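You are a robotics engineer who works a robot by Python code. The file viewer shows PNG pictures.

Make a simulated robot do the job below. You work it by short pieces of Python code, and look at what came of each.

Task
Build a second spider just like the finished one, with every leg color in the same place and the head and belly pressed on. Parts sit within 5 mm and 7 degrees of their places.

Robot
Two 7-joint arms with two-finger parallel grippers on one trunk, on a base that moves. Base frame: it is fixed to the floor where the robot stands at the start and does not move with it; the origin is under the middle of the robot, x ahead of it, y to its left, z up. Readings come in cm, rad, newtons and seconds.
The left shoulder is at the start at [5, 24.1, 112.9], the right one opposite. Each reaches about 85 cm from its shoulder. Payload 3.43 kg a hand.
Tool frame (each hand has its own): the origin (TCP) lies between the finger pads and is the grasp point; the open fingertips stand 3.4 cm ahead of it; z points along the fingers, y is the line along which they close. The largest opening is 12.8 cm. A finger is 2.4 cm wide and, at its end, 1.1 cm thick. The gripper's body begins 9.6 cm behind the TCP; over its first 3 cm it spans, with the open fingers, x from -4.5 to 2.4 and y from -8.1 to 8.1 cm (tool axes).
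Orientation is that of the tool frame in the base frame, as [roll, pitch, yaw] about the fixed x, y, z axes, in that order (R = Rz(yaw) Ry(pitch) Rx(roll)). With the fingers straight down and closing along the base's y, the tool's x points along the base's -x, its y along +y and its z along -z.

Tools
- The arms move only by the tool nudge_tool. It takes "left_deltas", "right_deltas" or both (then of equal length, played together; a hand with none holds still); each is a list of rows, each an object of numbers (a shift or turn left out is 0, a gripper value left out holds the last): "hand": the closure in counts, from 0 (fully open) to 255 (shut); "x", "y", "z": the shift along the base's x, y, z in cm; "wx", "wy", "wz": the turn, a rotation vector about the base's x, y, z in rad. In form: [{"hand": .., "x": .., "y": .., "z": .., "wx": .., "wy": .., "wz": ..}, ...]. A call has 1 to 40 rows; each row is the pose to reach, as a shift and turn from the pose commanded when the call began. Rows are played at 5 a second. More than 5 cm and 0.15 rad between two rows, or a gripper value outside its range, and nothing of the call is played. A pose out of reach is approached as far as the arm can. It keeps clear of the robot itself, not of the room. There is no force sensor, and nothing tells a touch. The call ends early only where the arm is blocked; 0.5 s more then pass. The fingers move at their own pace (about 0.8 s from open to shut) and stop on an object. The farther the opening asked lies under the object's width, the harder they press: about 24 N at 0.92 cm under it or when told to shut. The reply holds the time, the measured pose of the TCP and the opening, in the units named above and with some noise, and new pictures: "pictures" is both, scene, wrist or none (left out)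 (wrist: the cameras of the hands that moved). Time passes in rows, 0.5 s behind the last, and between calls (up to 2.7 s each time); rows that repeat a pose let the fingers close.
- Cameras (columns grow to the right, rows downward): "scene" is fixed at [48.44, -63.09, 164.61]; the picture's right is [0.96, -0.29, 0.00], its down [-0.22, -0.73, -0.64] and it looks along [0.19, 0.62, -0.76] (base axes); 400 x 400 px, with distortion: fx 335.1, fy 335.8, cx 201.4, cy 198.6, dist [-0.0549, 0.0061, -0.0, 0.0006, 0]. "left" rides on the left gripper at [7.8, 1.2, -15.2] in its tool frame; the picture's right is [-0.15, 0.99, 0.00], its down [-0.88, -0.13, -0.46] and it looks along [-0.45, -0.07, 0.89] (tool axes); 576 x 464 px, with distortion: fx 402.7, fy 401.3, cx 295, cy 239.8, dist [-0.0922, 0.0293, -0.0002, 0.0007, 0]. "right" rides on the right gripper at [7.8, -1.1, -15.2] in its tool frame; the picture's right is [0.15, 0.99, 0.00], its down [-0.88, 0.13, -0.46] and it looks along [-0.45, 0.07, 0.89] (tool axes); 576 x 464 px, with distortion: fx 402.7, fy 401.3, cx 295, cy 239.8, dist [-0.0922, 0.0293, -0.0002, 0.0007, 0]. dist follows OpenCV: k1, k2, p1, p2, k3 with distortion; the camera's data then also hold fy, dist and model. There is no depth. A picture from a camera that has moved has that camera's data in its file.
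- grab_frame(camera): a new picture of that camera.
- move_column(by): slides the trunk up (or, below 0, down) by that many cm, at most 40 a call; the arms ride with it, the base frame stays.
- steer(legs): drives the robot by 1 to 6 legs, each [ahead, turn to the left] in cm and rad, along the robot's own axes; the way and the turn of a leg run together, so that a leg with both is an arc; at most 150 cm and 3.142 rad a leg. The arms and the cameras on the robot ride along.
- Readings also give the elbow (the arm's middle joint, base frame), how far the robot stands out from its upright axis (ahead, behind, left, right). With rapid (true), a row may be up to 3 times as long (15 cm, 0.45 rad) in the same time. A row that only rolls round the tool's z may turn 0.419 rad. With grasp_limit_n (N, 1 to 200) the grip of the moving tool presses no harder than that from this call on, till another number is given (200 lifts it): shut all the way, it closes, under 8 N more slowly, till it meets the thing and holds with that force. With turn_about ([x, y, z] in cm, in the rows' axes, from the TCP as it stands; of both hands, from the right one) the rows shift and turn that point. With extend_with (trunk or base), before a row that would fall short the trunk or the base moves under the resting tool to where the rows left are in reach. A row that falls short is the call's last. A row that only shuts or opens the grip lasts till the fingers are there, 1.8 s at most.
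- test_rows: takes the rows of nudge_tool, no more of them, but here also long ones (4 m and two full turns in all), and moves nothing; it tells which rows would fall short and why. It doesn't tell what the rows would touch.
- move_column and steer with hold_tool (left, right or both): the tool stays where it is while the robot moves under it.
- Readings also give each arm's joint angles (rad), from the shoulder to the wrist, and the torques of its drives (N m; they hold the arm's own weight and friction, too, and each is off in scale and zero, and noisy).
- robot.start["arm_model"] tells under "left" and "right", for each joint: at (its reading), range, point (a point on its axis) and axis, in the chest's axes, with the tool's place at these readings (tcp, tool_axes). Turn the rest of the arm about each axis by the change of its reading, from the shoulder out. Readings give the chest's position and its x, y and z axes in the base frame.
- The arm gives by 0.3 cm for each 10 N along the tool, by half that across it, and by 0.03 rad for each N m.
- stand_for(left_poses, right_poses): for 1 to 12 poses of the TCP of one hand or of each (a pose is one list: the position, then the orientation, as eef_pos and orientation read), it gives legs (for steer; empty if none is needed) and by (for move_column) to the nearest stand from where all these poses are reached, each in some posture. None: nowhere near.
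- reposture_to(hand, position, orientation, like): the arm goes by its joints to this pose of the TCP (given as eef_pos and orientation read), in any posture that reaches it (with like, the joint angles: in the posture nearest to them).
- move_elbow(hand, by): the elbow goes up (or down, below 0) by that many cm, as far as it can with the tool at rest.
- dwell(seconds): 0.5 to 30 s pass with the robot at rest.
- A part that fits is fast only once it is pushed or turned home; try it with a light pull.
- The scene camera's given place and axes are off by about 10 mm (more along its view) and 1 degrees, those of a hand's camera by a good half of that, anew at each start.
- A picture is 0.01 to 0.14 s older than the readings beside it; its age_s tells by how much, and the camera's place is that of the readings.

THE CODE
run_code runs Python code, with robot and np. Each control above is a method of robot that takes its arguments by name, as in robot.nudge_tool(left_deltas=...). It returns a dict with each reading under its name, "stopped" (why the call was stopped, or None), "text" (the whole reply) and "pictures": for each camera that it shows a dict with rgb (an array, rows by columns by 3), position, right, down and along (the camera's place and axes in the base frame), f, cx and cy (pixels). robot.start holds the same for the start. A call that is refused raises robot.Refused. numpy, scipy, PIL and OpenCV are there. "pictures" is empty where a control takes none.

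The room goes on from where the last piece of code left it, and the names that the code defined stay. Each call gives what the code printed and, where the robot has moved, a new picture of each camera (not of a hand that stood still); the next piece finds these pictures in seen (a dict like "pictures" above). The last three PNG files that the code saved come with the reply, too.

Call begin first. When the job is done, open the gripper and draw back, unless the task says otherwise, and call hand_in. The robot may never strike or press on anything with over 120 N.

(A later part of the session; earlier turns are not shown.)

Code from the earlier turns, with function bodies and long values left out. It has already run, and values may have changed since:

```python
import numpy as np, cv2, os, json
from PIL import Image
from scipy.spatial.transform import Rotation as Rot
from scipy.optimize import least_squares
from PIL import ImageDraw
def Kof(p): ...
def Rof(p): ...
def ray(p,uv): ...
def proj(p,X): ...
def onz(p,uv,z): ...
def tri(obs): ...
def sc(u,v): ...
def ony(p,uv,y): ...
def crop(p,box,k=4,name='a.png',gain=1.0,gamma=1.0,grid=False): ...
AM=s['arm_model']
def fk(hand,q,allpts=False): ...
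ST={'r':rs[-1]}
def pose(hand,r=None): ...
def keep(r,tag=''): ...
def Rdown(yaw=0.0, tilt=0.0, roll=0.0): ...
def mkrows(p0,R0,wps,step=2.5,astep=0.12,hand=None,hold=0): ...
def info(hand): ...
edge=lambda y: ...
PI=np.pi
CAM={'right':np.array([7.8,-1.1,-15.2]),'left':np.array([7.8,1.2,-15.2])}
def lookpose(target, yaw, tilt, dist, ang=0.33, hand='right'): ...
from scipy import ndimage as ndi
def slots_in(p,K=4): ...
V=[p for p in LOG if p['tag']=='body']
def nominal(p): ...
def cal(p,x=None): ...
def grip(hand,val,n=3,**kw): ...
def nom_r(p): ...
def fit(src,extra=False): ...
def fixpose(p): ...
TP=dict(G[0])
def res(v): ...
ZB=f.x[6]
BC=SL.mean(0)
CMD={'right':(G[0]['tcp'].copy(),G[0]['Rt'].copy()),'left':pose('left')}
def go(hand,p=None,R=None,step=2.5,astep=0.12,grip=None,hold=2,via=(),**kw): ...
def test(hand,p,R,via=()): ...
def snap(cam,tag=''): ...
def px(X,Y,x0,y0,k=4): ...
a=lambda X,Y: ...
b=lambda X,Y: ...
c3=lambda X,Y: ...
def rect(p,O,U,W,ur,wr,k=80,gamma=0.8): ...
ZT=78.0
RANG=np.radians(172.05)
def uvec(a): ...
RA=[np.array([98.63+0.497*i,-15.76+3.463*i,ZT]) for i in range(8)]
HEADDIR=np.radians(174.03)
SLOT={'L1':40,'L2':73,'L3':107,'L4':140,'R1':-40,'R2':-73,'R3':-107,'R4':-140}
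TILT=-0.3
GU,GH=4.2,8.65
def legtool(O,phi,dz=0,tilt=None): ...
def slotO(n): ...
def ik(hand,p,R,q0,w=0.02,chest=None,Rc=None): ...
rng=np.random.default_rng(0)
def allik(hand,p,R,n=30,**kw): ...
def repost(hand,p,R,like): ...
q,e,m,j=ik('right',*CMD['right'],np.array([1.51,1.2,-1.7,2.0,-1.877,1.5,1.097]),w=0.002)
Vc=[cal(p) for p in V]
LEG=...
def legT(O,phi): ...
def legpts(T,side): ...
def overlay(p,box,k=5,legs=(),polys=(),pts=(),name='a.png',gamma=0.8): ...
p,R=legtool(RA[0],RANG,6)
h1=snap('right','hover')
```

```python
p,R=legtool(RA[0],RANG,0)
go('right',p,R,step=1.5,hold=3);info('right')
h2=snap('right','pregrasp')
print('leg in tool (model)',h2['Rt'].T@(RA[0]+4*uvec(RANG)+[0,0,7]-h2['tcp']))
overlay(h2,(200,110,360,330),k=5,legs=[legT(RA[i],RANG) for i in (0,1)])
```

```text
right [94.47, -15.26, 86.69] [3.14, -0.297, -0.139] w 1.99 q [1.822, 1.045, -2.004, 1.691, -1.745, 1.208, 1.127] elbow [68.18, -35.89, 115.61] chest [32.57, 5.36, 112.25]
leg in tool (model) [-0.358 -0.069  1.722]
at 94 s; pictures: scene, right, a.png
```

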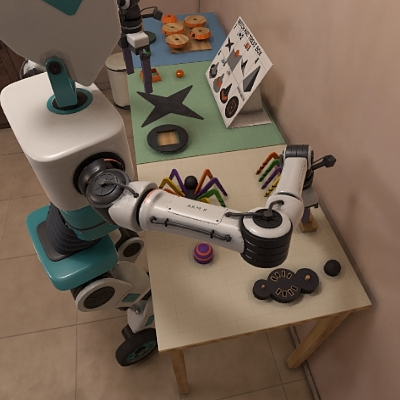

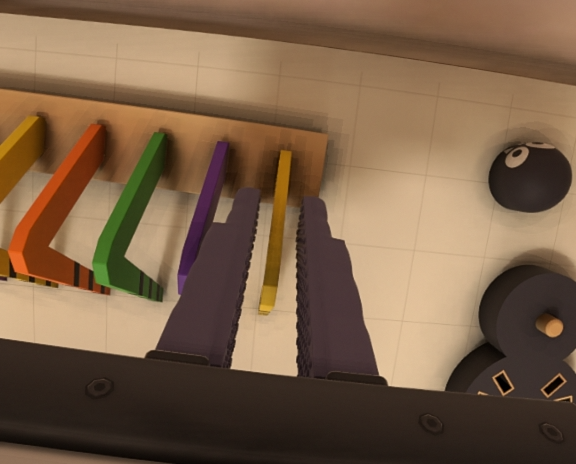

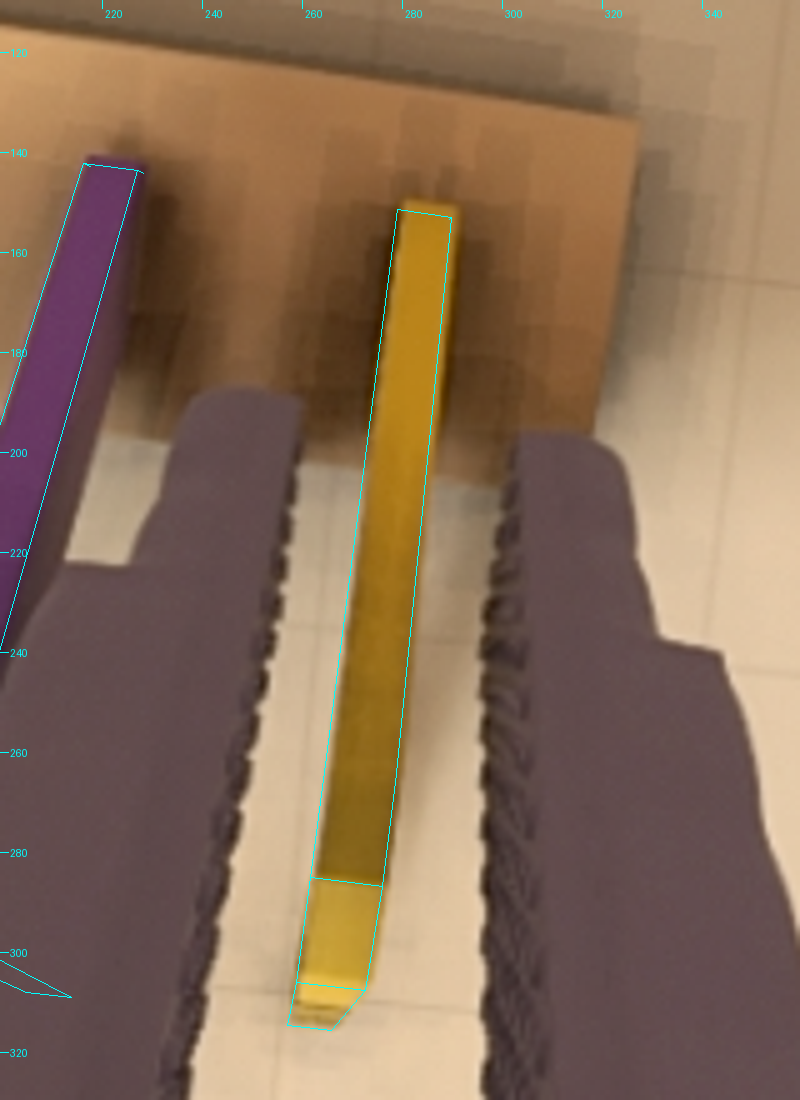

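```python
grip('right',255,4);info('right');h3=snap('right','closed');print(ST['r']['right_joint torques'])
go('right',p+[0,0,1.0],R,step=0.3,hold=2);info('right');h4=snap('right','lift1');print(ST['r']['right_joint torques'])
M=Image.new('RGB',(1600,1100))
for i,h in enumerate((h3,h4)): M.paste(overlay(h,(200,110,360,330),k=5,legs=[legT(RA[j]+[0,0,i*(j==0)],RANG) for j in (0,1)],name=None),(800*i,0))
M.save('a.png')
```

```text
right [94.46, -15.26, 86.7] [3.14, -0.297, -0.139] w 0.52 q [1.822, 1.045, -2.004, 1.691, -1.744, 1.208, 1.127] elbow [68.18, -35.89, 115.61] chest [32.56, 5.36, 112.25]
[9.97, -2.25, 8.4, -1.37, -0.47, -0.15, -0.03]
right [94.43, -15.21, 87.64] [3.14, -0.297, -0.139] w 0.52 q [1.838, 1.049, -1.991, 1.693, -1.733, 1.23, 1.121] elbow [68.1, -36.32, 116.2] chest [32.57, 5.36, 112.25]
[9.97, -2.36, 8.26, -1.37, -0.44, -0.25, -0.02]
at 96 s; pictures: scene, right, a.png
```

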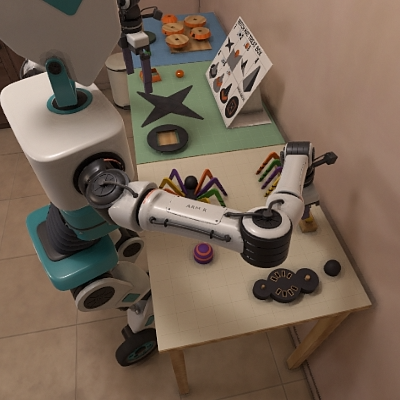

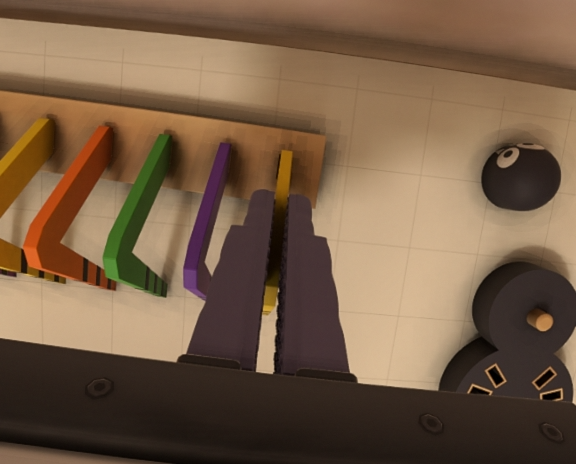

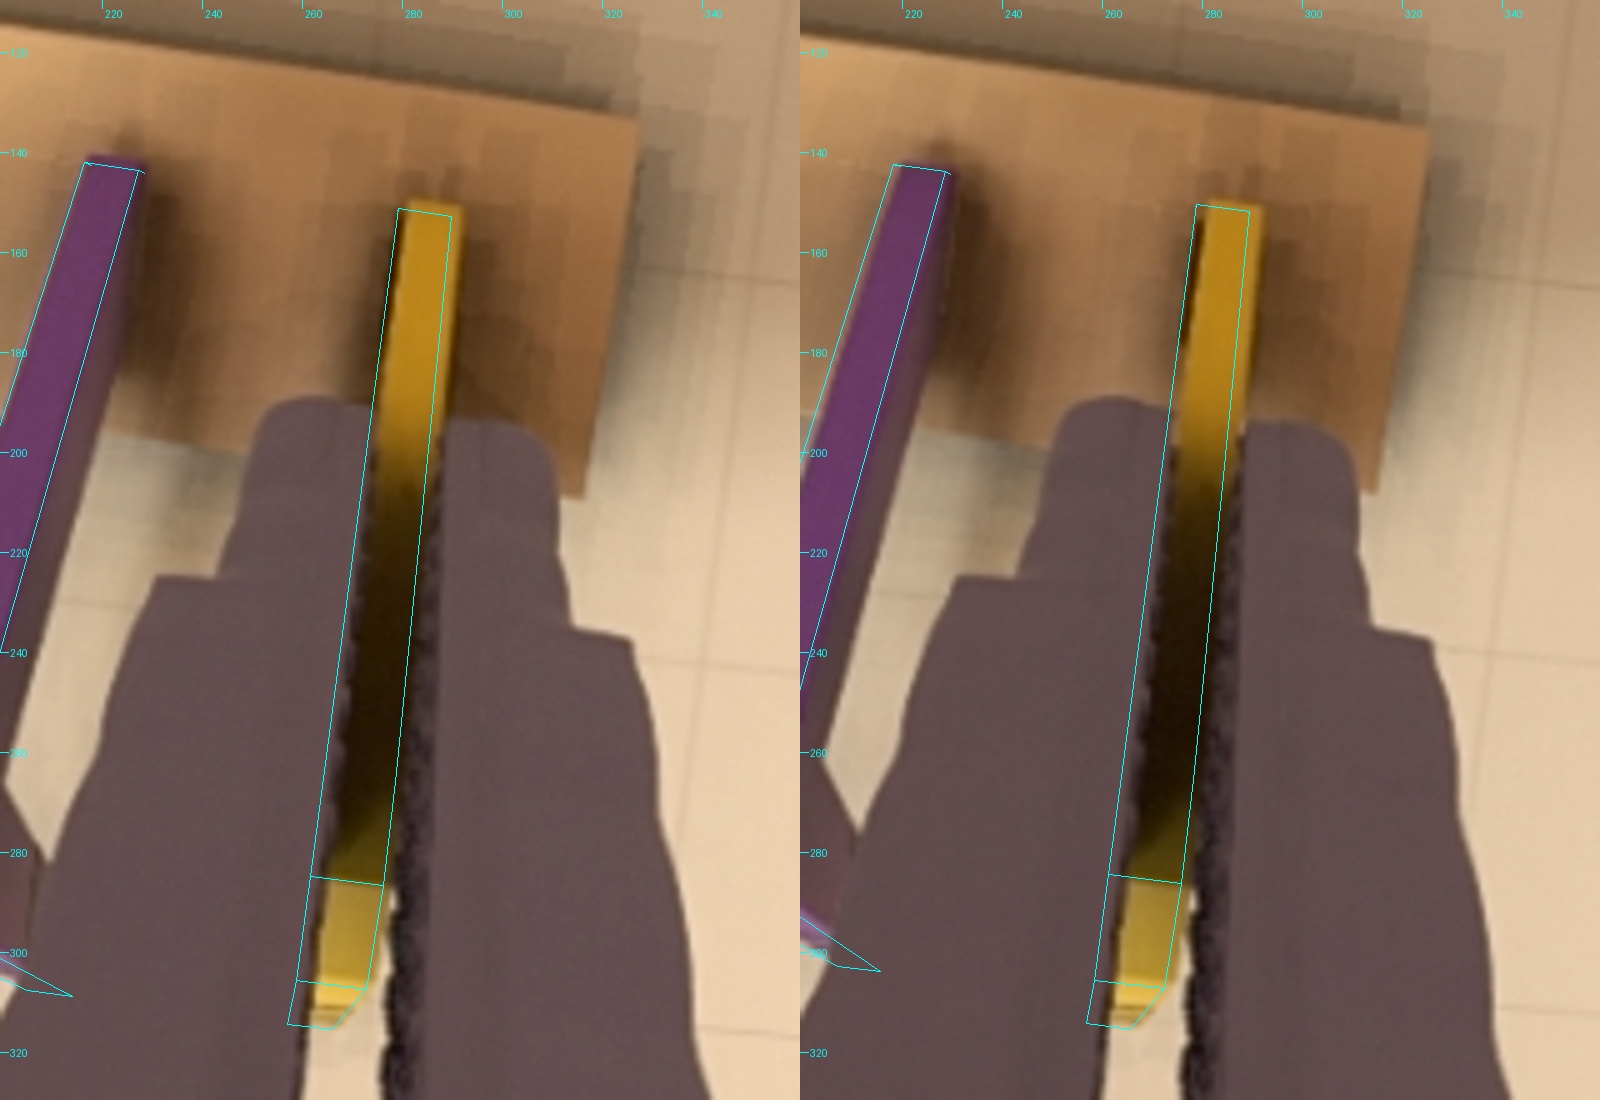

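```python
go('right',p+[0,0,3.0],R,step=0.6,hold=0)
go('right',p+[0,0,11.0],R,step=2.0,hold=0)
go('right',p+[-4,0,12.0]+[0,-2,0],R,step=2.0);info('right');h5=snap('right','lifted')
rect(h5,RA[0]+[0,0,2.42],uvec(RANG),uvec(RANG+PI/2),(-2,5),(-5,2.5),k=120).save('a.png')
for tgt,yaw,t,d in [([80,-8,93],1.5*PI+0.3,0.8,28),([80,-8,93],1.5*PI+0.3,0.6,30)]:
    pl,Rl=lookpose(tgt,yaw,t,d,hand='left');print(pl,pl+Rl@CAM['left'],test('left',pl,Rl,via=[([62,25,107],Rdown(4.2))]))
```

```text
right [90.46, -17.14, 98.62] [-3.141, -0.301, -0.14] w 0.52 q [2.054, 1.176, -1.883, 1.841, -1.625, 1.513, 1.08] elbow [64.39, -39.06, 118.11] chest [32.56, 5.4, 112.52]
[77.345  0.584 99.952] [ 73.663  16.547 104.946] every row is in reach
[ 77.332   0.625 102.794] [ 74.04   15.329 110.935] every row is in reach
at 100 s; pictures: scene, right, a.png
```

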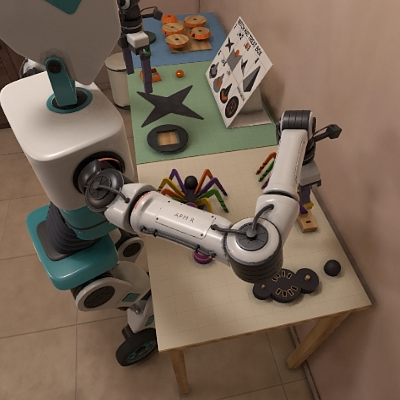

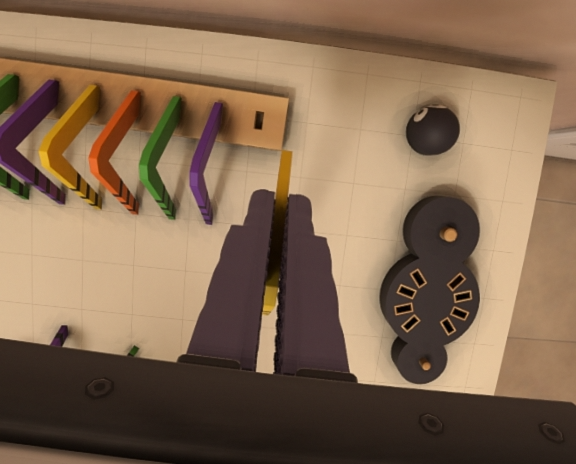

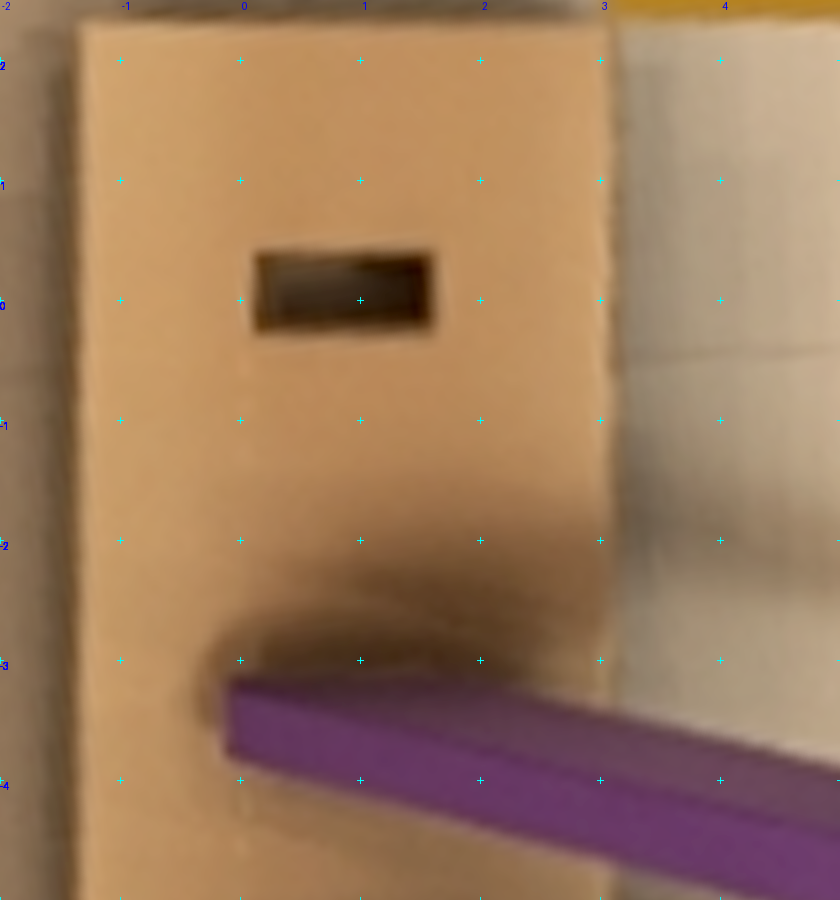

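```python
go('right',[86,-17,98.6],R)
pl,Rl=lookpose([85,-16,94],1.5*PI+0.3,0.75,36,ang=0.36,hand='left');print(pl,pl+Rl@CAM['left'])
tx=test('left',pl,Rl,via=[([62,25,107],Rdown(4.2))]);print(tx)
if 'every row' in tx:
    go('left',pl,Rl,via=[([62,25,107],Rdown(4.2))]);info('left')
    l1=snap('left','side');h6=snap('right','held')
    crop(l1,(170,60,420,300),4,'a.png',grid=True,gamma=0.8)
```

```text
[ 80.219  -0.545 104.203] [ 76.617  15.16  110.008]
every row is in reach
left [80.36, -0.71, 104.19] [-3.138, 0.753, 1.878] w 12.79 q [2.086, 0.038, -1.932, 1.428, -0.62, 0.665, 2.588] elbow [56.4, 37.11, 127.25] chest [32.52, 5.21, 112.31]
at 105 s; pictures: scene, right, left, a.png
```

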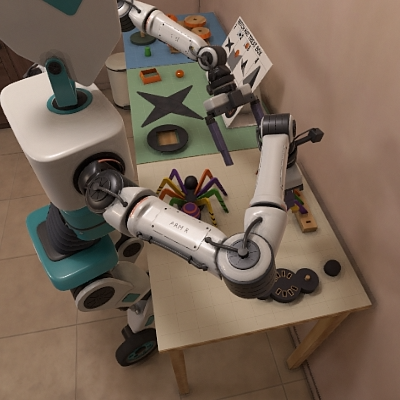

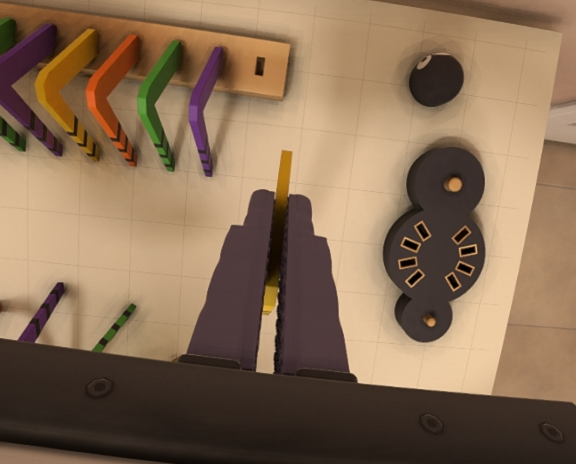

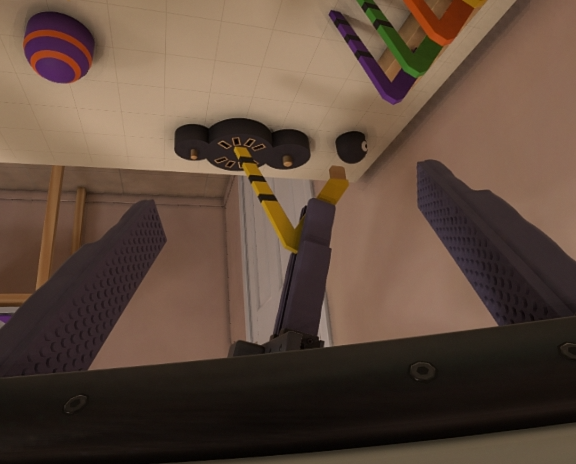

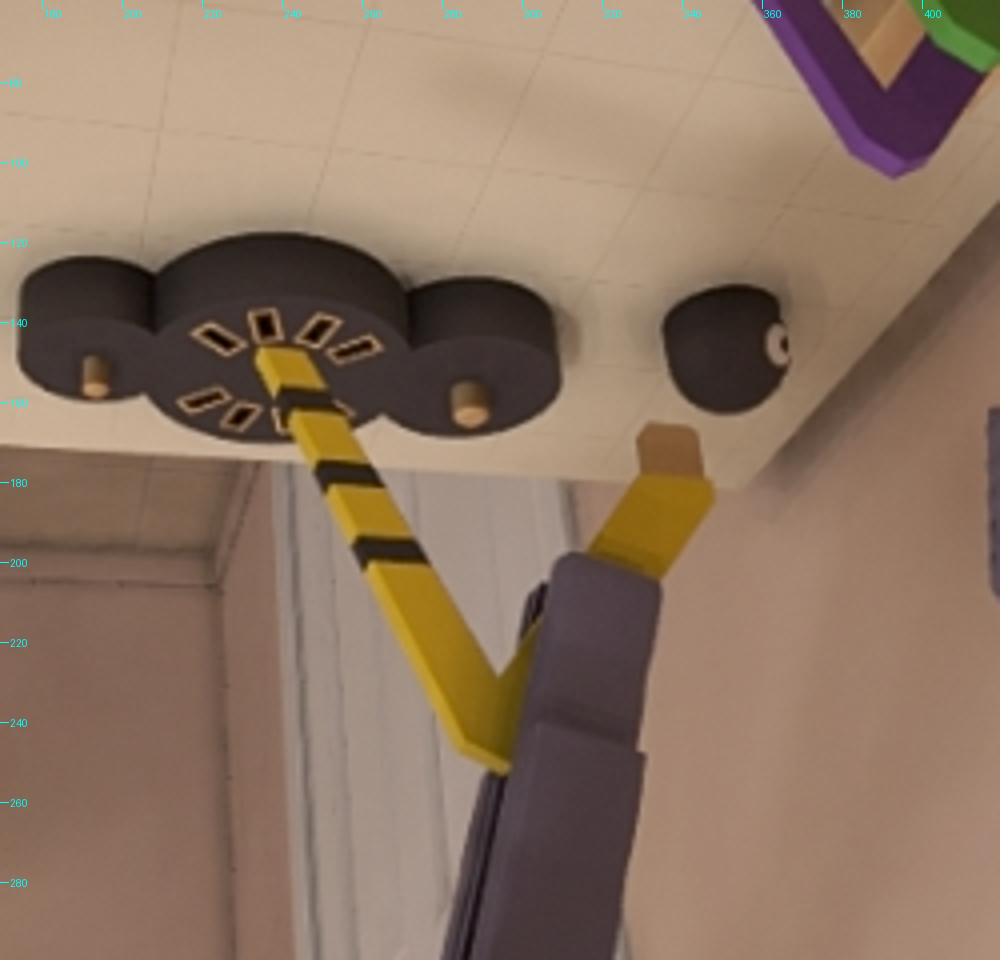

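```python
Oh=h6['tcp']-GU*uvec(RANG)-[0,0,GH]
rect(l1,Oh,uvec(RANG),np.array([0,0,1.]),(-3,12),(-1.5,11),k=80).save('a.png')
# ---- photometric fit of the body from its slot frames (visible ones only)
def slotframe(n,B,a=0.80,b=0.385):
    phi=B[2]+np.radians(SLOT[n]);c=np.array([B[0],B[1],ZB])+2.895*uvec(phi);u=uvec(phi);v=uvec(phi+PI/2)
    return np.array([c+sa*a*u+sb*b*v for sa,sb in((-1,-1),(1,-1),(1,1),(-1,1))])
def samp(im,uv): return ndi.map_coordinates(im,[uv[...,1],uv[...,0]],order=3,mode='nearest',prefilter=False)
def ridge_meas(p,B,names,im,rng_=0.22):
    out=[]
    t=np.linspace(-rng_,rng_,45)
    for n in names:
        F=slotframe(n,B)
        for i in range(4):
            a,b=F[i],F[(i+1)%4];e=(b-a)/np.linalg.norm(b-a);nn=np.array([e[1],-e[0],0])
            for fr in ([0.25,0.5,0.75] if i%2==0 else [0.5]):
                c=a+(b-a)*fr
                X=c+t[:,None,None]*nn+np.linspace(-.12,.12,5)[None,:,None]*e
                uv=proj(p,X.reshape(-1,3)).reshape(len(t),5,2)
                out.append((n,i,c,nn,t,samp(im,uv).mean(1),uv[len(t)//2,2]))
    return out
def fitbody(p,names,B0,verbose=True):
    rgb=p['rgb'].astype(float);im=ndi.spline_filter(rgb[...,0]*0.6+rgb[...,1]*0.4,3)
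    fm=fingermask(p);B=np.array(B0,float)
    # coarse search
    pts=np.concatenate([np.concatenate([np.linspace(F[i],F[(i+1)%4],6) for i in range(4)]) for F in [slotframe(n,B) for n in names]])
    inn=np.concatenate([np.concatenate([np.linspace(F[i],F[(i+1)%4],6) for i in range(4)]) for F in [slotframe(n,B,0.55,0.14) for n in names]])
    u0=proj(p,pts).round().astype(int);ok=~fm[np.clip(u0[:,1],0,463),np.clip(u0[:,0],0,575)]
    best=max((np.mean(samp(im,proj(p,pts[ok]+[dx,dy,0]))-samp(im,proj(p,inn[ok]+[dx,dy,0]))),dx,dy) for dx in np.arange(-.5,.51,.05) for dy in np.arange(-.5,.51,.05))
    B[:2]+=best[1:]
    for it in range(3):
        A=[];y=[]
        for n,i,c,nn,t,pr,uv in ridge_meas(p,B,names,im):
            if not(2<uv[0]<573 and 2<uv[1]<461) or fm[int(round(uv[1])),int(round(uv[0]))]: continue
            k=pr.argmax()
            if k<8 or k>len(t)-9 or pr[k]-max(pr[0],pr[-1])<15: continue
            w=np.clip(pr-(pr[k]-0.5*(pr[k]-max(pr[0],pr[-1]))),0,None);d=(w*t).sum()/w.sum()
            r=c[:2]-B[:2];A.append([nn[0],nn[1],-r[1]*nn[0]+r[0]*nn[1],1.0]);y.append(d)
        A=np.array(A);y=np.array(y)
        f=least_squares(lambda x:np.r_[A@x-y,x[2]*2+(B[2]-B0[2])*2,x[3]*0.5],np.zeros(4),loss='soft_l1',f_scale=0.02)
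        B+=f.x[:3]
    if verbose: print('body',B[:2],'dir %.2f'%np.degrees(B[2]),'n',len(y),'rms %.3f'%np.sqrt((f.fun[:-2]**2).mean()),'grow %.3f'%f.x[3])
    return B
def fingermask(p,leg=True):
    m=np.zeros((464,576),np.uint8);tp=cal(TP);w=p['w']/2
    for sg in(-1,1):
        for zs in ([(3.5,1.15),(0.6,1.25)],[(0.9,1.75),(-9,2.4)]):
            X=[[sx*1.3,sg*(w+yy),z] for z,th in zs for sx in(-1,1) for yy in(-0.05,th)]
            cv2.fillConvexPoly(m,cv2.convexHull(proj(tp,X).astype(np.int32)),1)
    if leg and p['w']<1:
        X=[[x,y,z] for x,z in((2.4,7.2),(0,0)) for y in(-.45,.45)]
        cv2.fillConvexPoly(m,cv2.convexHull(proj(tp,X).astype(np.int32)),1)
    cv2.fillConvexPoly(m,np.array([[0,335],[576,398],[576,464],[0,464]],np.int32),1)
    return cv2.dilate(m,np.ones((5,5),np.uint8))>0
BODY=np.r_[BC,HEADDIR]
for q_ in (Vc[1],Vc[7],Vc[10],h5,h6): fitbody(q_,list(SLOT),BODY)
```

```text
body [ 81.404 -31.95 ] dir 173.97 n 64 rms 0.007 grow 0.004
body [ 81.424 -31.954] dir 173.98 n 64 rms 0.007 grow 0.004
body [ 81.466 -31.927] dir 174.03 n 64 rms 0.007 grow 0.004
body [ 81.342 -31.9  ] dir 174.01 n 64 rms 0.008 grow 0.006
body [ 81.396 -32.002] dir 174.01 n 64 rms 0.008 grow 0.007
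at 105 s; pictures: a.png
```

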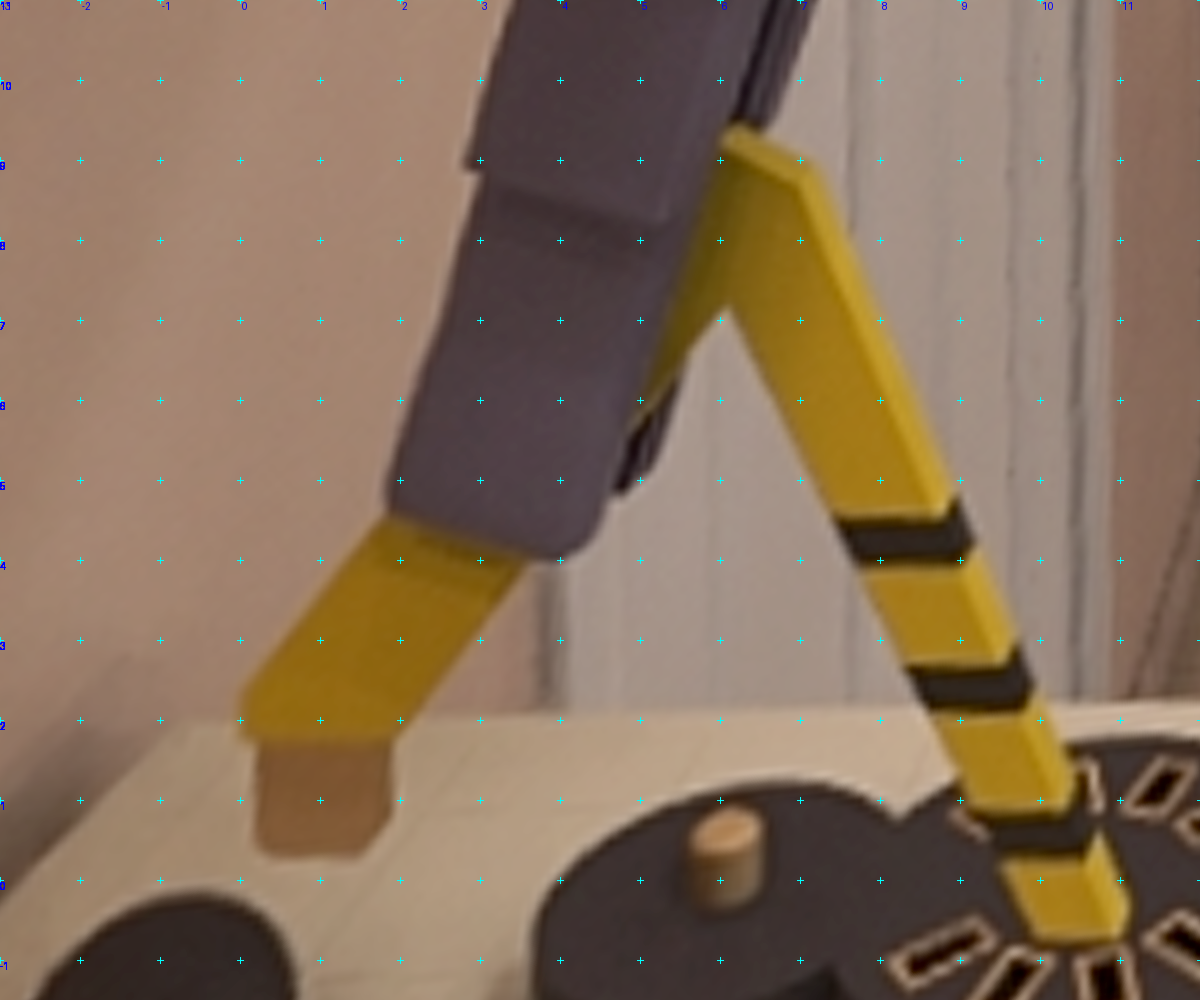

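```python
def edge_pos(p,Xc,nn,e,span=0.25,spl=None):
    t=np.linspace(-span,span,51)
    X=Xc+t[:,None,None]*nn+np.linspace(-.1,.1,5)[None,:,None]*e
    uv=proj(p,X.reshape(-1,3)).reshape(len(t),5,2)
    pr=np.stack([samp(s_,uv).mean(1) for s_ in spl],-1)
    a,b=pr[:6].mean(0),pr[-6:].mean(0);s_=(pr-a)@(b-a)/((b-a)@(b-a))
    k=np.where((s_[:-1]<.5)&(s_[1:]>=.5))[0]
    k=k[np.argmax(s_[k+1]-s_[k])]
    return t[k]+(0.5-s_[k])/(s_[k+1]-s_[k])*(t[1]-t[0]),np.linalg.norm(b-a)
def heldT(p,c):
    # leg frame in the world for in-hand corrections c=(du,dv)
    Rl=p['Rt']@Rdown(0,TILT).T
    return p['tcp']+Rl@np.array([-GU+c[0],c[1],-GH]),Rl
def fitheld(p,c0=(-0.1,0.0),verbose=True):
    spl=[ndi.spline_filter(p['rgb'][...,i].astype(float),3) for i in range(3)]
    c=np.array(c0,float)
    for it in range(3):
        O,Rl=heldT(p,c);ex,ey,ez=Rl.T;top=lambda u:O+u*ex+(2.98+1.29*u)*ez
        sd=(ex+1.29*ez)/1.63
        a=np.array([[edge_pos(p,top(u)+sg*0.3*ey,sg*ey,sd,spl=spl)[0] for sg in(1,-1)] for u in(0.35,0.6,0.85,1.1)])
        en,ct=edge_pos(p,top(0),-ex,ey,0.3,spl)
        grow=a.mean();c+=[-(en-grow),(a[:,0]-a[:,1]).mean()/2]
    if verbose: print('held du %.3f dv %.3f grow %.3f contrast %.0f'%(c[0],c[1],grow,ct),(a[:,0]-a[:,1])/2)
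    return c
for h in (h2,h3,h4,h5,h6): cH=fitheld(h)
TABU=1.0
def target(n,B,c,dz):
    phi=B[2]+np.radians(SLOT[n]);Rl=Rot.from_euler('z',phi).as_matrix()
    O=np.array([B[0],B[1],ZT+dz])+(2.895-TABU)*uvec(phi)
    return O+Rl@np.array([GU-c[0],-c[1],GH]),Rdown(phi,TILT)
def misalign(p,n,B,c):
    O,Rl=heldT(p,c);tab=O+Rl@[TABU,0,1.0]
    phi=B[2]+np.radians(SLOT[n]);sl=np.array([B[0],B[1],ZB])+2.895*uvec(phi)
    d=tab-sl;Rs=Rot.from_euler('z',phi).as_matrix()
    return Rs.T@d,Rot.from_matrix(Rs.T@Rl).as_rotvec(),Rs
n='L2'
pt,Rt_=target(n,BODY,cH,12);print(test('right',pt,Rt_))
go('right',pt,Rt_,hold=0);pt,Rt_=target(n,BODY,cH,3.0);go('right',pt,Rt_,step=2,hold=3);info('right')
a1=snap('right','above');B=fitbody(a1,[k for k in SLOT if k!=n],BODY);print(misalign(a1,n,B,cH)[:2])
overlay(a1,(200,60,380,240),k=6,legs=[heldT(a1,cH)],polys=[slotframe(k,B) for k in SLOT])
```

```text
held du -0.068 dv -0.025 grow 0.004 contrast 71 [ 0.004 -0.004 -0.     0.001]
held du -0.083 dv 0.025 grow 0.000 contrast 74 [ 0.004  0.001  0.001 -0.006]
held du -0.095 dv 0.030 grow -0.003 contrast 67 [ 0.005 -0.     0.001 -0.006]
held du -0.090 dv 0.025 grow -0.002 contrast 99 [ 0.003 -0.002  0.001 -0.002]
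held du -0.092 dv 0.024 grow -0.003 contrast 151 [-0.     0.001  0.001 -0.002]
every row is in reach
right [79.02, -37.54, 89.77] [-3.137, -0.299, 1.166] w 0.52 q [2.15, 1.906, -1.969, 1.74, -1.473, 1.593, -0.983] elbow [46.64, -46.83, 107.04] chest [32.52, 5.23, 112.35]
body [ 81.448 -31.949] dir 174.04 n 56 rms 0.007 grow 0.005
(array([ 0.076, -0.019,  1.582]), array([-0.005, -0.002, -0.004]))
at 110 s; pictures: scene, right, a.png
```

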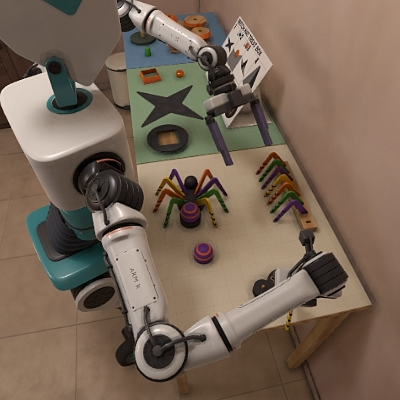

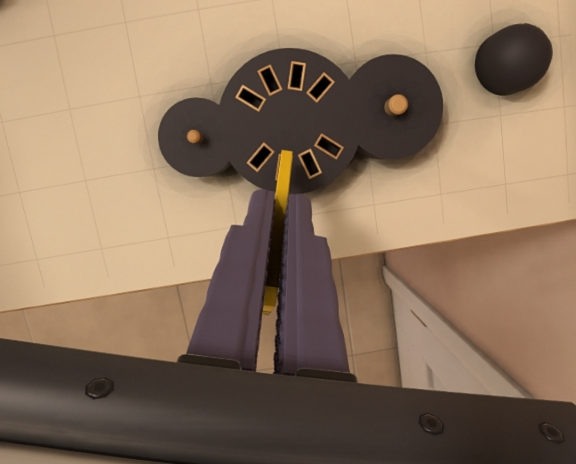

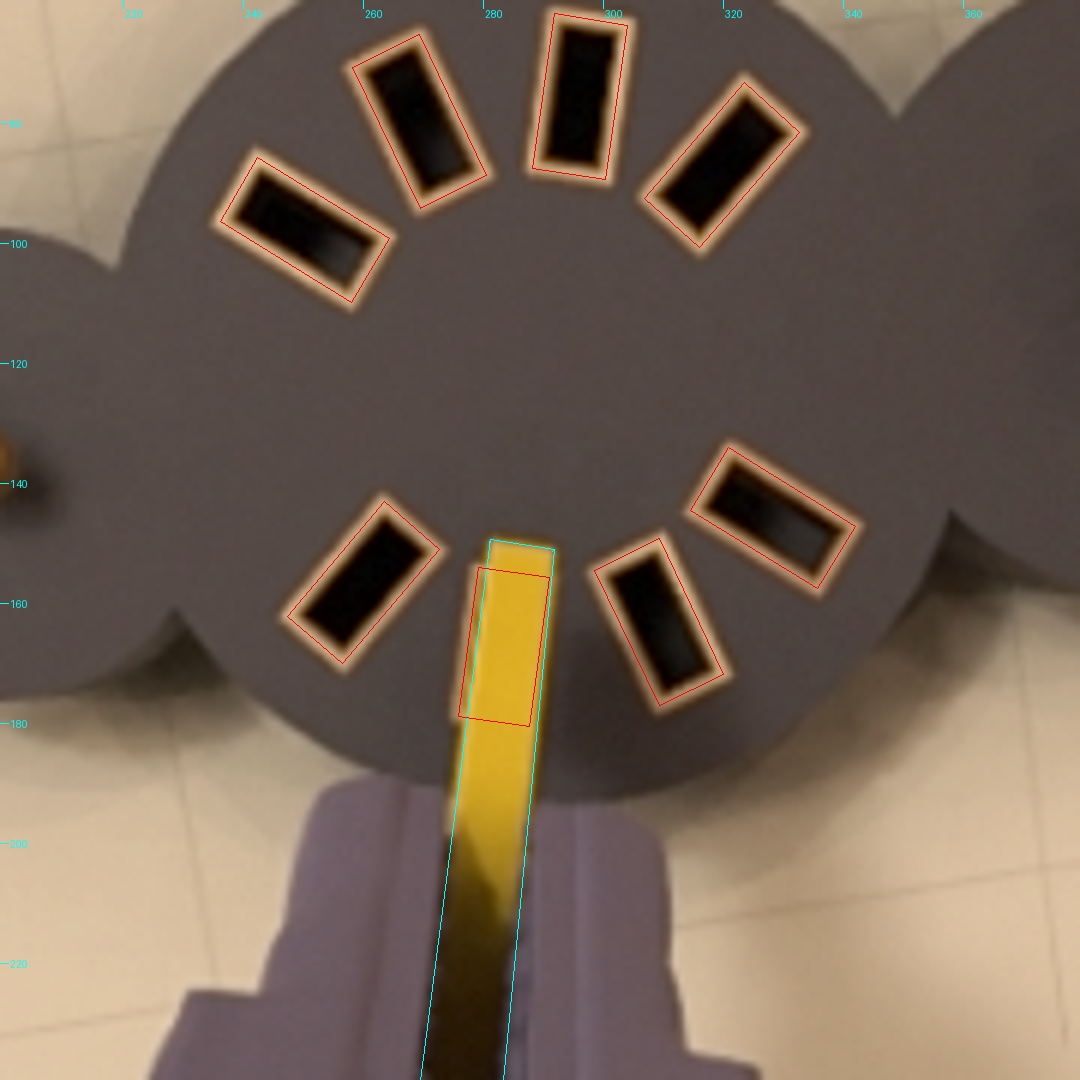

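```python
def slotframe(n,B,a=0.80,b=0.385):
    phi=B[2]+np.radians(SLOT[n]);c=np.array([B[0],B[1],B[3]])+2.895*uvec(phi);u=uvec(phi);v=uvec(phi+PI/2)
    return np.array([c+sa*a*u+sb*b*v for sa,sb in((-1,-1),(1,-1),(1,1),(-1,1))])
def fitbody(p,names,B0,verbose=True,extra_mask=None):
    rgb=p['rgb'].astype(float);im=ndi.spline_filter(rgb[...,0]*0.6+rgb[...,1]*0.4,3)
    fm=fingermask(p);B=np.array(B0,float)
    if extra_mask is not None: fm=fm|extra_mask
    pts=np.concatenate([np.concatenate([np.linspace(F[i],F[(i+1)%4],6) for i in range(4)]) for F in [slotframe(n,B) for n in names]])
    inn=np.concatenate([np.concatenate([np.linspace(F[i],F[(i+1)%4],6) for i in range(4)]) for F in [slotframe(n,B,0.55,0.14) for n in names]])
    u0=proj(p,pts).round().astype(int);ok=~fm[np.clip(u0[:,1],0,463),np.clip(u0[:,0],0,575)]
    best=max((np.mean(samp(im,proj(p,pts[ok]+[dx,dy,0]))-samp(im,proj(p,inn[ok]+[dx,dy,0]))),dx,dy) for dx in np.arange(-.5,.51,.05) for dy in np.arange(-.5,.51,.05))
    B[:2]+=best[1:]
    for it in range(4):
        A=[];y=[]
        for n,i,c,nn,t,pr,uv in ridge_meas(p,B,names,im):
            if not(2<uv[0]<573 and 2<uv[1]<461) or fm[int(round(uv[1])),int(round(uv[0]))]: continue
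            k=pr.argmax()
            if k<8 or k>len(t)-9 or pr[k]-max(pr[0],pr[-1])<15: continue
            w=np.clip(pr-(pr[k]-0.5*(pr[k]-max(pr[0],pr[-1]))),0,None);d=(w*t).sum()/w.sum()
            r=c[:2]-B[:2];v=c-p['position']
            A.append([nn[0],nn[1],-r[1]*nn[0]+r[0]*nn[1],-(v@nn)/v[2],1.0]);y.append(d)
        A=np.array(A);y=np.array(y)
        f=least_squares(lambda x:np.r_[A@x-y,(x[2]+B[2]-B0[2])*0.5,(x[3]+B[3]-ZB)*0.05,x[4]*0.5],np.zeros(5),loss='soft_l1',f_scale=0.02)
        B+=f.x[:4]
    if verbose: print('body',B[:2],'dir %.2f z %.3f'%(np.degrees(B[2]),B[3]),'n',len(y),'rms %.3f'%np.sqrt((f.fun[:-3]**2).mean()))
    return B
BODY=np.r_[BC,HEADDIR,ZB]
def misalign(p,n,B,c):
    O,Rl=heldT(p,c);tab=O+Rl@[TABU,0,2.45]
    phi=B[2]+np.radians(SLOT[n]);sl=np.array([B[0],B[1],B[3]])+2.895*uvec(phi)
    d=tab-sl;Rs=Rot.from_euler('z',phi).as_matrix()
    return Rs.T@d,Rot.from_matrix(Rs.T@Rl).as_rotvec(),Rs
DONE=[]
def look(n,c,tag='ins'):
    a=snap('right',tag);B=fitbody(a,[k for k in SLOT if k!=n and k not in DONE],BODY,verbose=False)
    d,w,Rs=misalign(a,n,B,c)
    print('cmd dz %.2f'%(CMD['right'][0][2]-ZT-GH),'off',d,'rot',w,'body',B[[0,1,3]],'%.2f'%np.degrees(B[2]),'tcp-cmd',a['tcp']-CMD['right'][0],'tq',ST['r']['right_joint torques'])
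    return a,B,d,w,Rs
def shift(v,step=0.5,hold=2,dyaw=0):
    p,R=CMD['right'];return go('right',p+np.array(v,float),Rot.from_euler('z',dyaw).as_matrix()@R,step=step,hold=hold)
a,B,d,w,Rs=look(n,cH)
shift(-Rs@[d[0],d[1],d[2]-1.85],dyaw=-w[2])
a,B,d,w,Rs=look(n,cH)
shift(-Rs@[d[0],d[1],0])
a,B,d,w,Rs=look(n,cH)
l2=snap('left','obs');crop(l2,(150,90,330,220),6,'a.png',grid=True,gamma=0.7)
```

```text
cmd dz 3.00 off [ 0.066 -0.012  2.974] rot [-0.005 -0.002 -0.004] body [ 81.445 -31.956  80.525] 174.05 tcp-cmd [-0.021 -0.079  0.054] tq [2.88, -8.42, 8.74, 0.73, 0.31, -0.14, -0.02]
cmd dz 1.88 off [-0.015 -0.012  1.845] rot [ 0.005 -0.002  0.006] body [ 81.475 -32.016  80.375] 174.00 tcp-cmd [-0.023 -0.104 -0.098] tq [2.59, -7.2, 8.4, 0.48, 0.29, -0.33, -0.08]
cmd dz 1.88 off [-0.    0.    1.85] rot [ 0.005 -0.002  0.005] body [ 81.476 -32.01   80.381] 174.01 tcp-cmd [-0.022 -0.099 -0.088] tq [2.83, -7.77, 8.56, 0.81, 0.3, -0.23, -0.05]
at 111 s; pictures: scene, right, a.png
```

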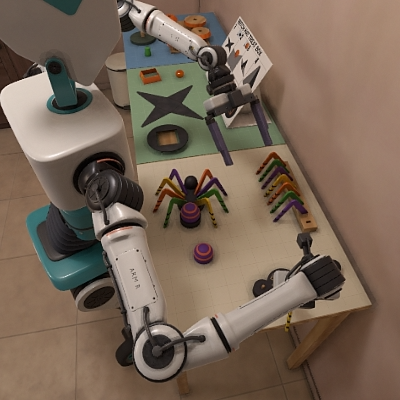

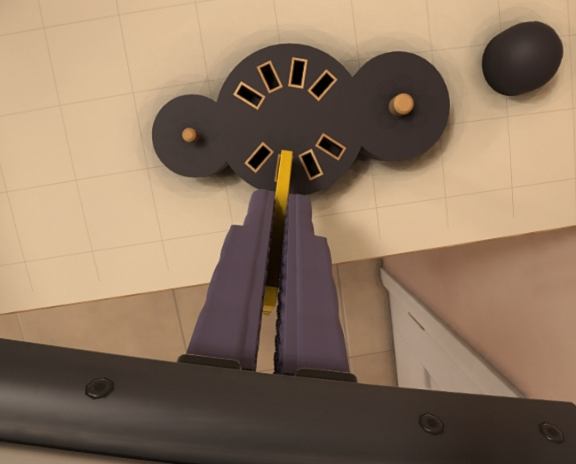

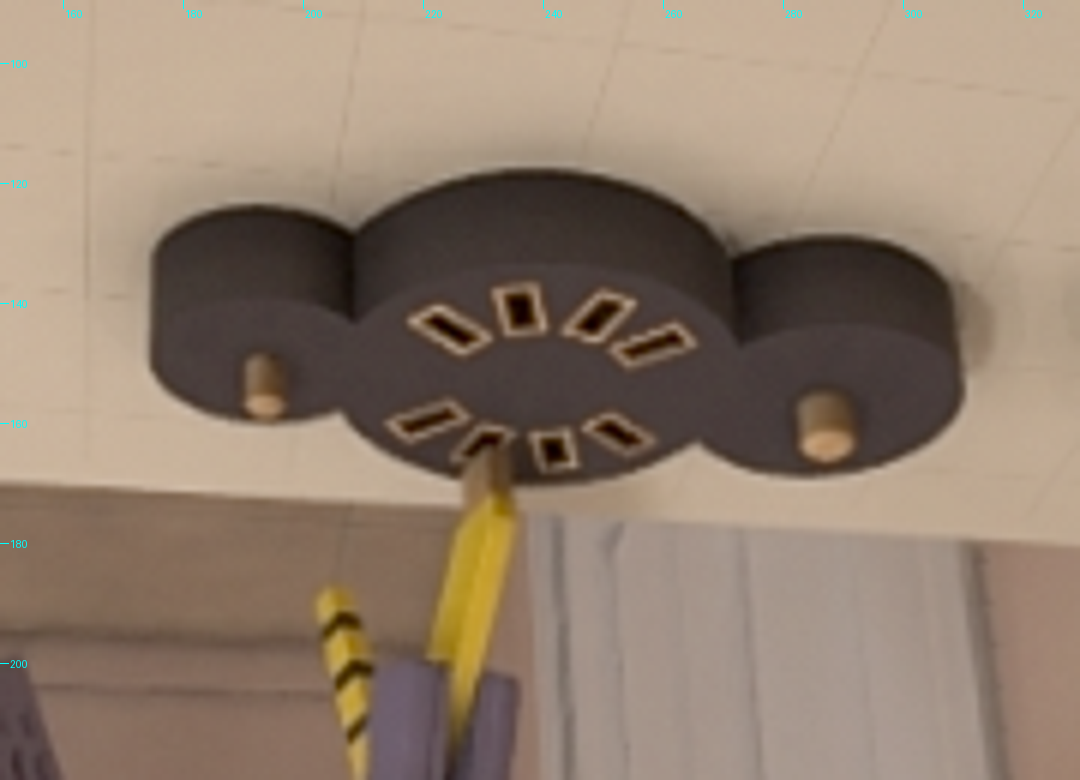

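```python
z0=CMD['right'][0][2]-d[2]
for i in range(6):
    shift([0,0,-0.3],step=0.15)
    a,B,d,w,Rs=look(n,cH)
    lag=d[2]-(CMD['right'][0][2]-z0);print('   lag %.2f'%lag)
    if lag>0.2: break
fitheld(a)
l2=snap('left','obs');crop(l2,(150,90,330,220),6,'a.png',grid=True,gamma=0.7)
overlay(a,(200,100,380,330),k=5,legs=[heldT(a,cH)],name='b.png')
```

```text
cmd dz 1.58 off [-0.011  0.008  1.585] rot [ 0.004 -0.002  0.006] body [ 81.434 -32.007  80.425] 174.01 tcp-cmd [-0.052 -0.093 -0.01 ] tq [2.77, -7.32, 8.55, 1.09, 0.3, -0.2, -0.05]
   lag 0.04
cmd dz 1.28 off [0.04  0.024 1.341] rot [ 0.004 -0.003  0.005] body [ 81.359 -31.954  80.433] 174.06 tcp-cmd [-0.123 -0.09   0.058] tq [2.28, -7.24, 7.73, 1.59, 0.49, -0.34, -0.01]
   lag 0.09
cmd dz 0.98 off [ 0.08  -0.006  0.985] rot [ 0.004 -0.004  0.008] body [ 81.466 -31.973  80.459] 174.00 tcp-cmd [-0.053 -0.133  0.029] tq [2.61, -7.21, 8.52, 1.11, 0.5, -0.43, -0.13]
   lag 0.04
cmd dz 0.68 off [ 0.083 -0.005  0.732] rot [ 0.005 -0.001  0.008] body [ 81.519 -31.893  80.47 ] 173.87 tcp-cmd [-0.029 -0.061  0.079] tq [2.58, -7.36, 8.42, 1.02, 0.28, -0.25, -0.04]
   lag 0.08
cmd dz 0.38 off [0.083 0.01  0.379] rot [ 0.005 -0.002  0.008] body [ 81.498 -31.932  80.393] 173.84 tcp-cmd [-0.036 -0.099 -0.048] tq [2.52, -7.66, 8.56, 1.09, 0.31, -0.22, -0.03]
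   lag 0.03
cmd dz 0.08 off [0.083 0.004 0.116] rot [ 0.004 -0.001  0.008] body [ 81.428 -31.912  80.405] 173.84 tcp-cmd [-0.108 -0.081  0.   ] tq [2.49, -7.47, 8.44, 0.84, 0.3, -0.25, -0.07]
   lag 0.07
held du -0.083 dv 0.020 grow 0.015 contrast 179 [ 0.004 -0.002 -0.    -0.002]
at 117 s; pictures: scene, right, a.png, b.png
```

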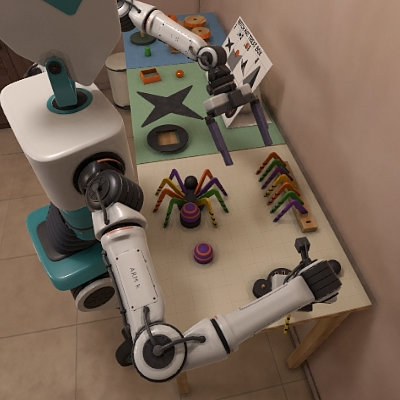

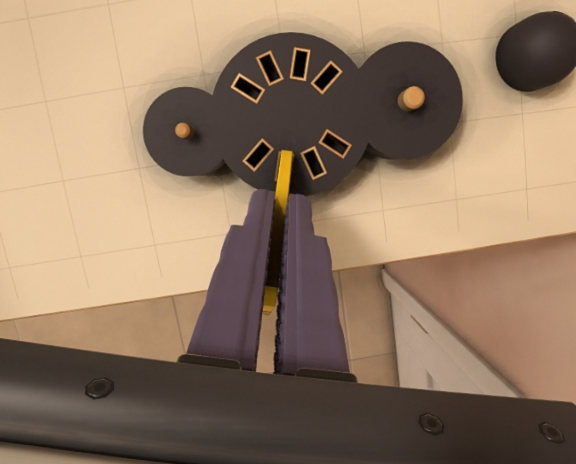

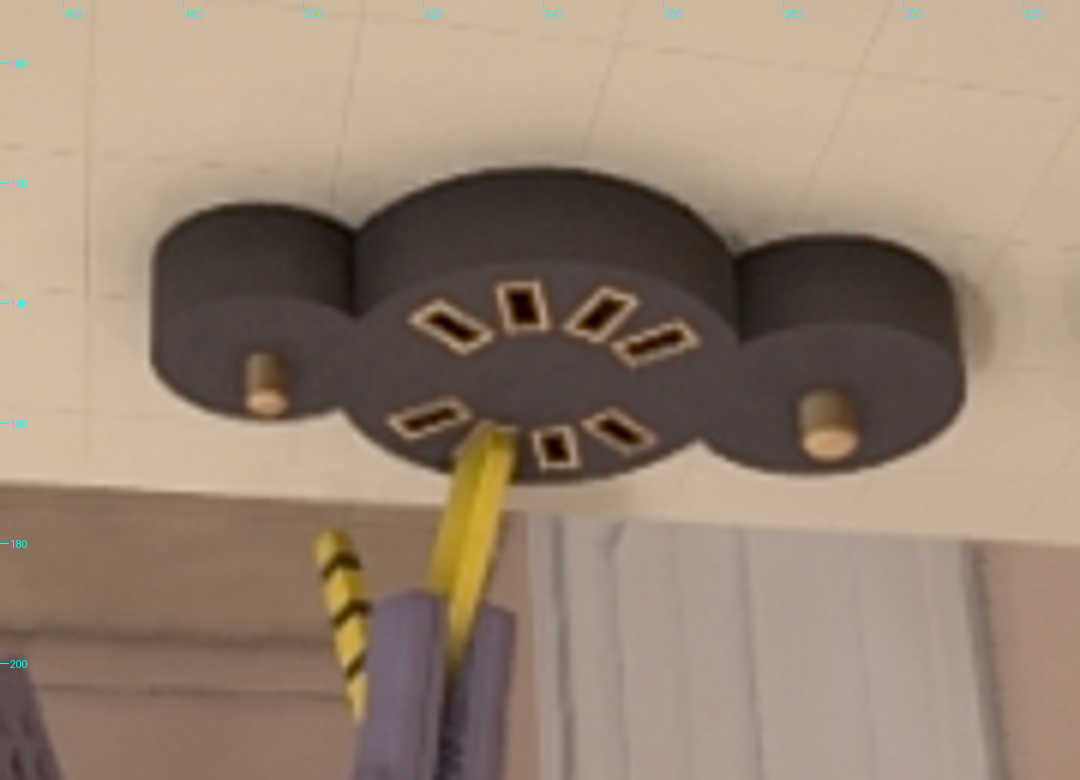

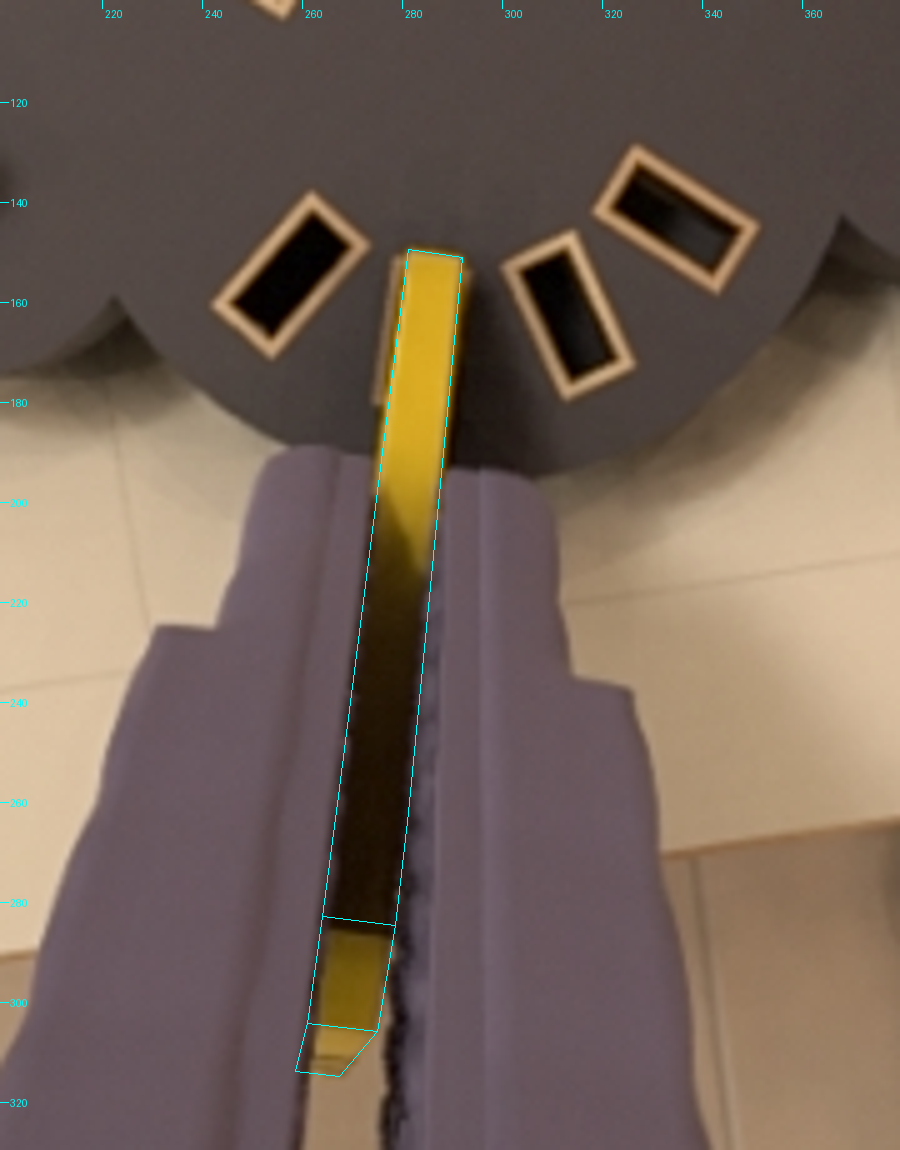

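```python
TABU=0.91
for i in range(4):
    shift([0,0,-0.15],step=0.15)
    a,B,d,w,Rs=look(n,cH)
    lag=d[2]-(CMD['right'][0][2]-z0);print('   lag %.2f'%lag)
    if lag>0.5: break
fitheld(a)
l2=snap('left','obs');crop(l2,(150,90,330,220),6,'a.png',grid=True,gamma=0.7)
overlay(a,(200,100,380,330),k=5,legs=[heldT(a,cH)],name='b.png')
```

```text
cmd dz -0.07 off [-0.008  0.005 -0.002] rot [ 0.005 -0.002  0.008] body [ 81.454 -31.915  80.479] 173.82 tcp-cmd [-0.084 -0.078  0.108] tq [2.52, -7.0, 8.28, 0.72, 0.28, -0.17, -0.02]
   lag 0.10
cmd dz -0.22 off [-0.008  0.007 -0.002] rot [ 0.005 -0.001  0.008] body [ 81.449 -31.91   80.472] 173.82 tcp-cmd [-0.092 -0.081  0.245] tq [1.82, -6.59, 6.65, 0.83, 0.05, -0.15, -0.04]
   lag 0.25
  off target right [-0.095  0.02   0.404] [-0.001 -0.007  0.002]
cmd dz -0.37 off [-0.007  0.011 -0.01 ] rot [0.006 0.001 0.008] body [ 81.482 -31.927  80.421] 173.89 tcp-cmd [-0.058 -0.114  0.329] tq [1.58, -6.47, 5.79, 0.79, -0.03, -0.2, -0.04]
   lag 0.39
  off target right [-0.095 -0.     0.544] [-0.    -0.008  0.003]
cmd dz -0.52 off [-0.007  0.019 -0.011] rot [0.007 0.003 0.008] body [ 81.482 -31.933  80.419] 173.91 tcp-cmd [-0.058 -0.131  0.471] tq [0.66, -6.37, 4.39, 0.57, -0.2, -0.32, -0.06]
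   lag 0.54
held du -0.084 dv 0.016 grow 0.014 contrast 192 [ 0.005 -0.001 -0.002 -0.001]
at 120 s; pictures: scene, a.png, b.png
```

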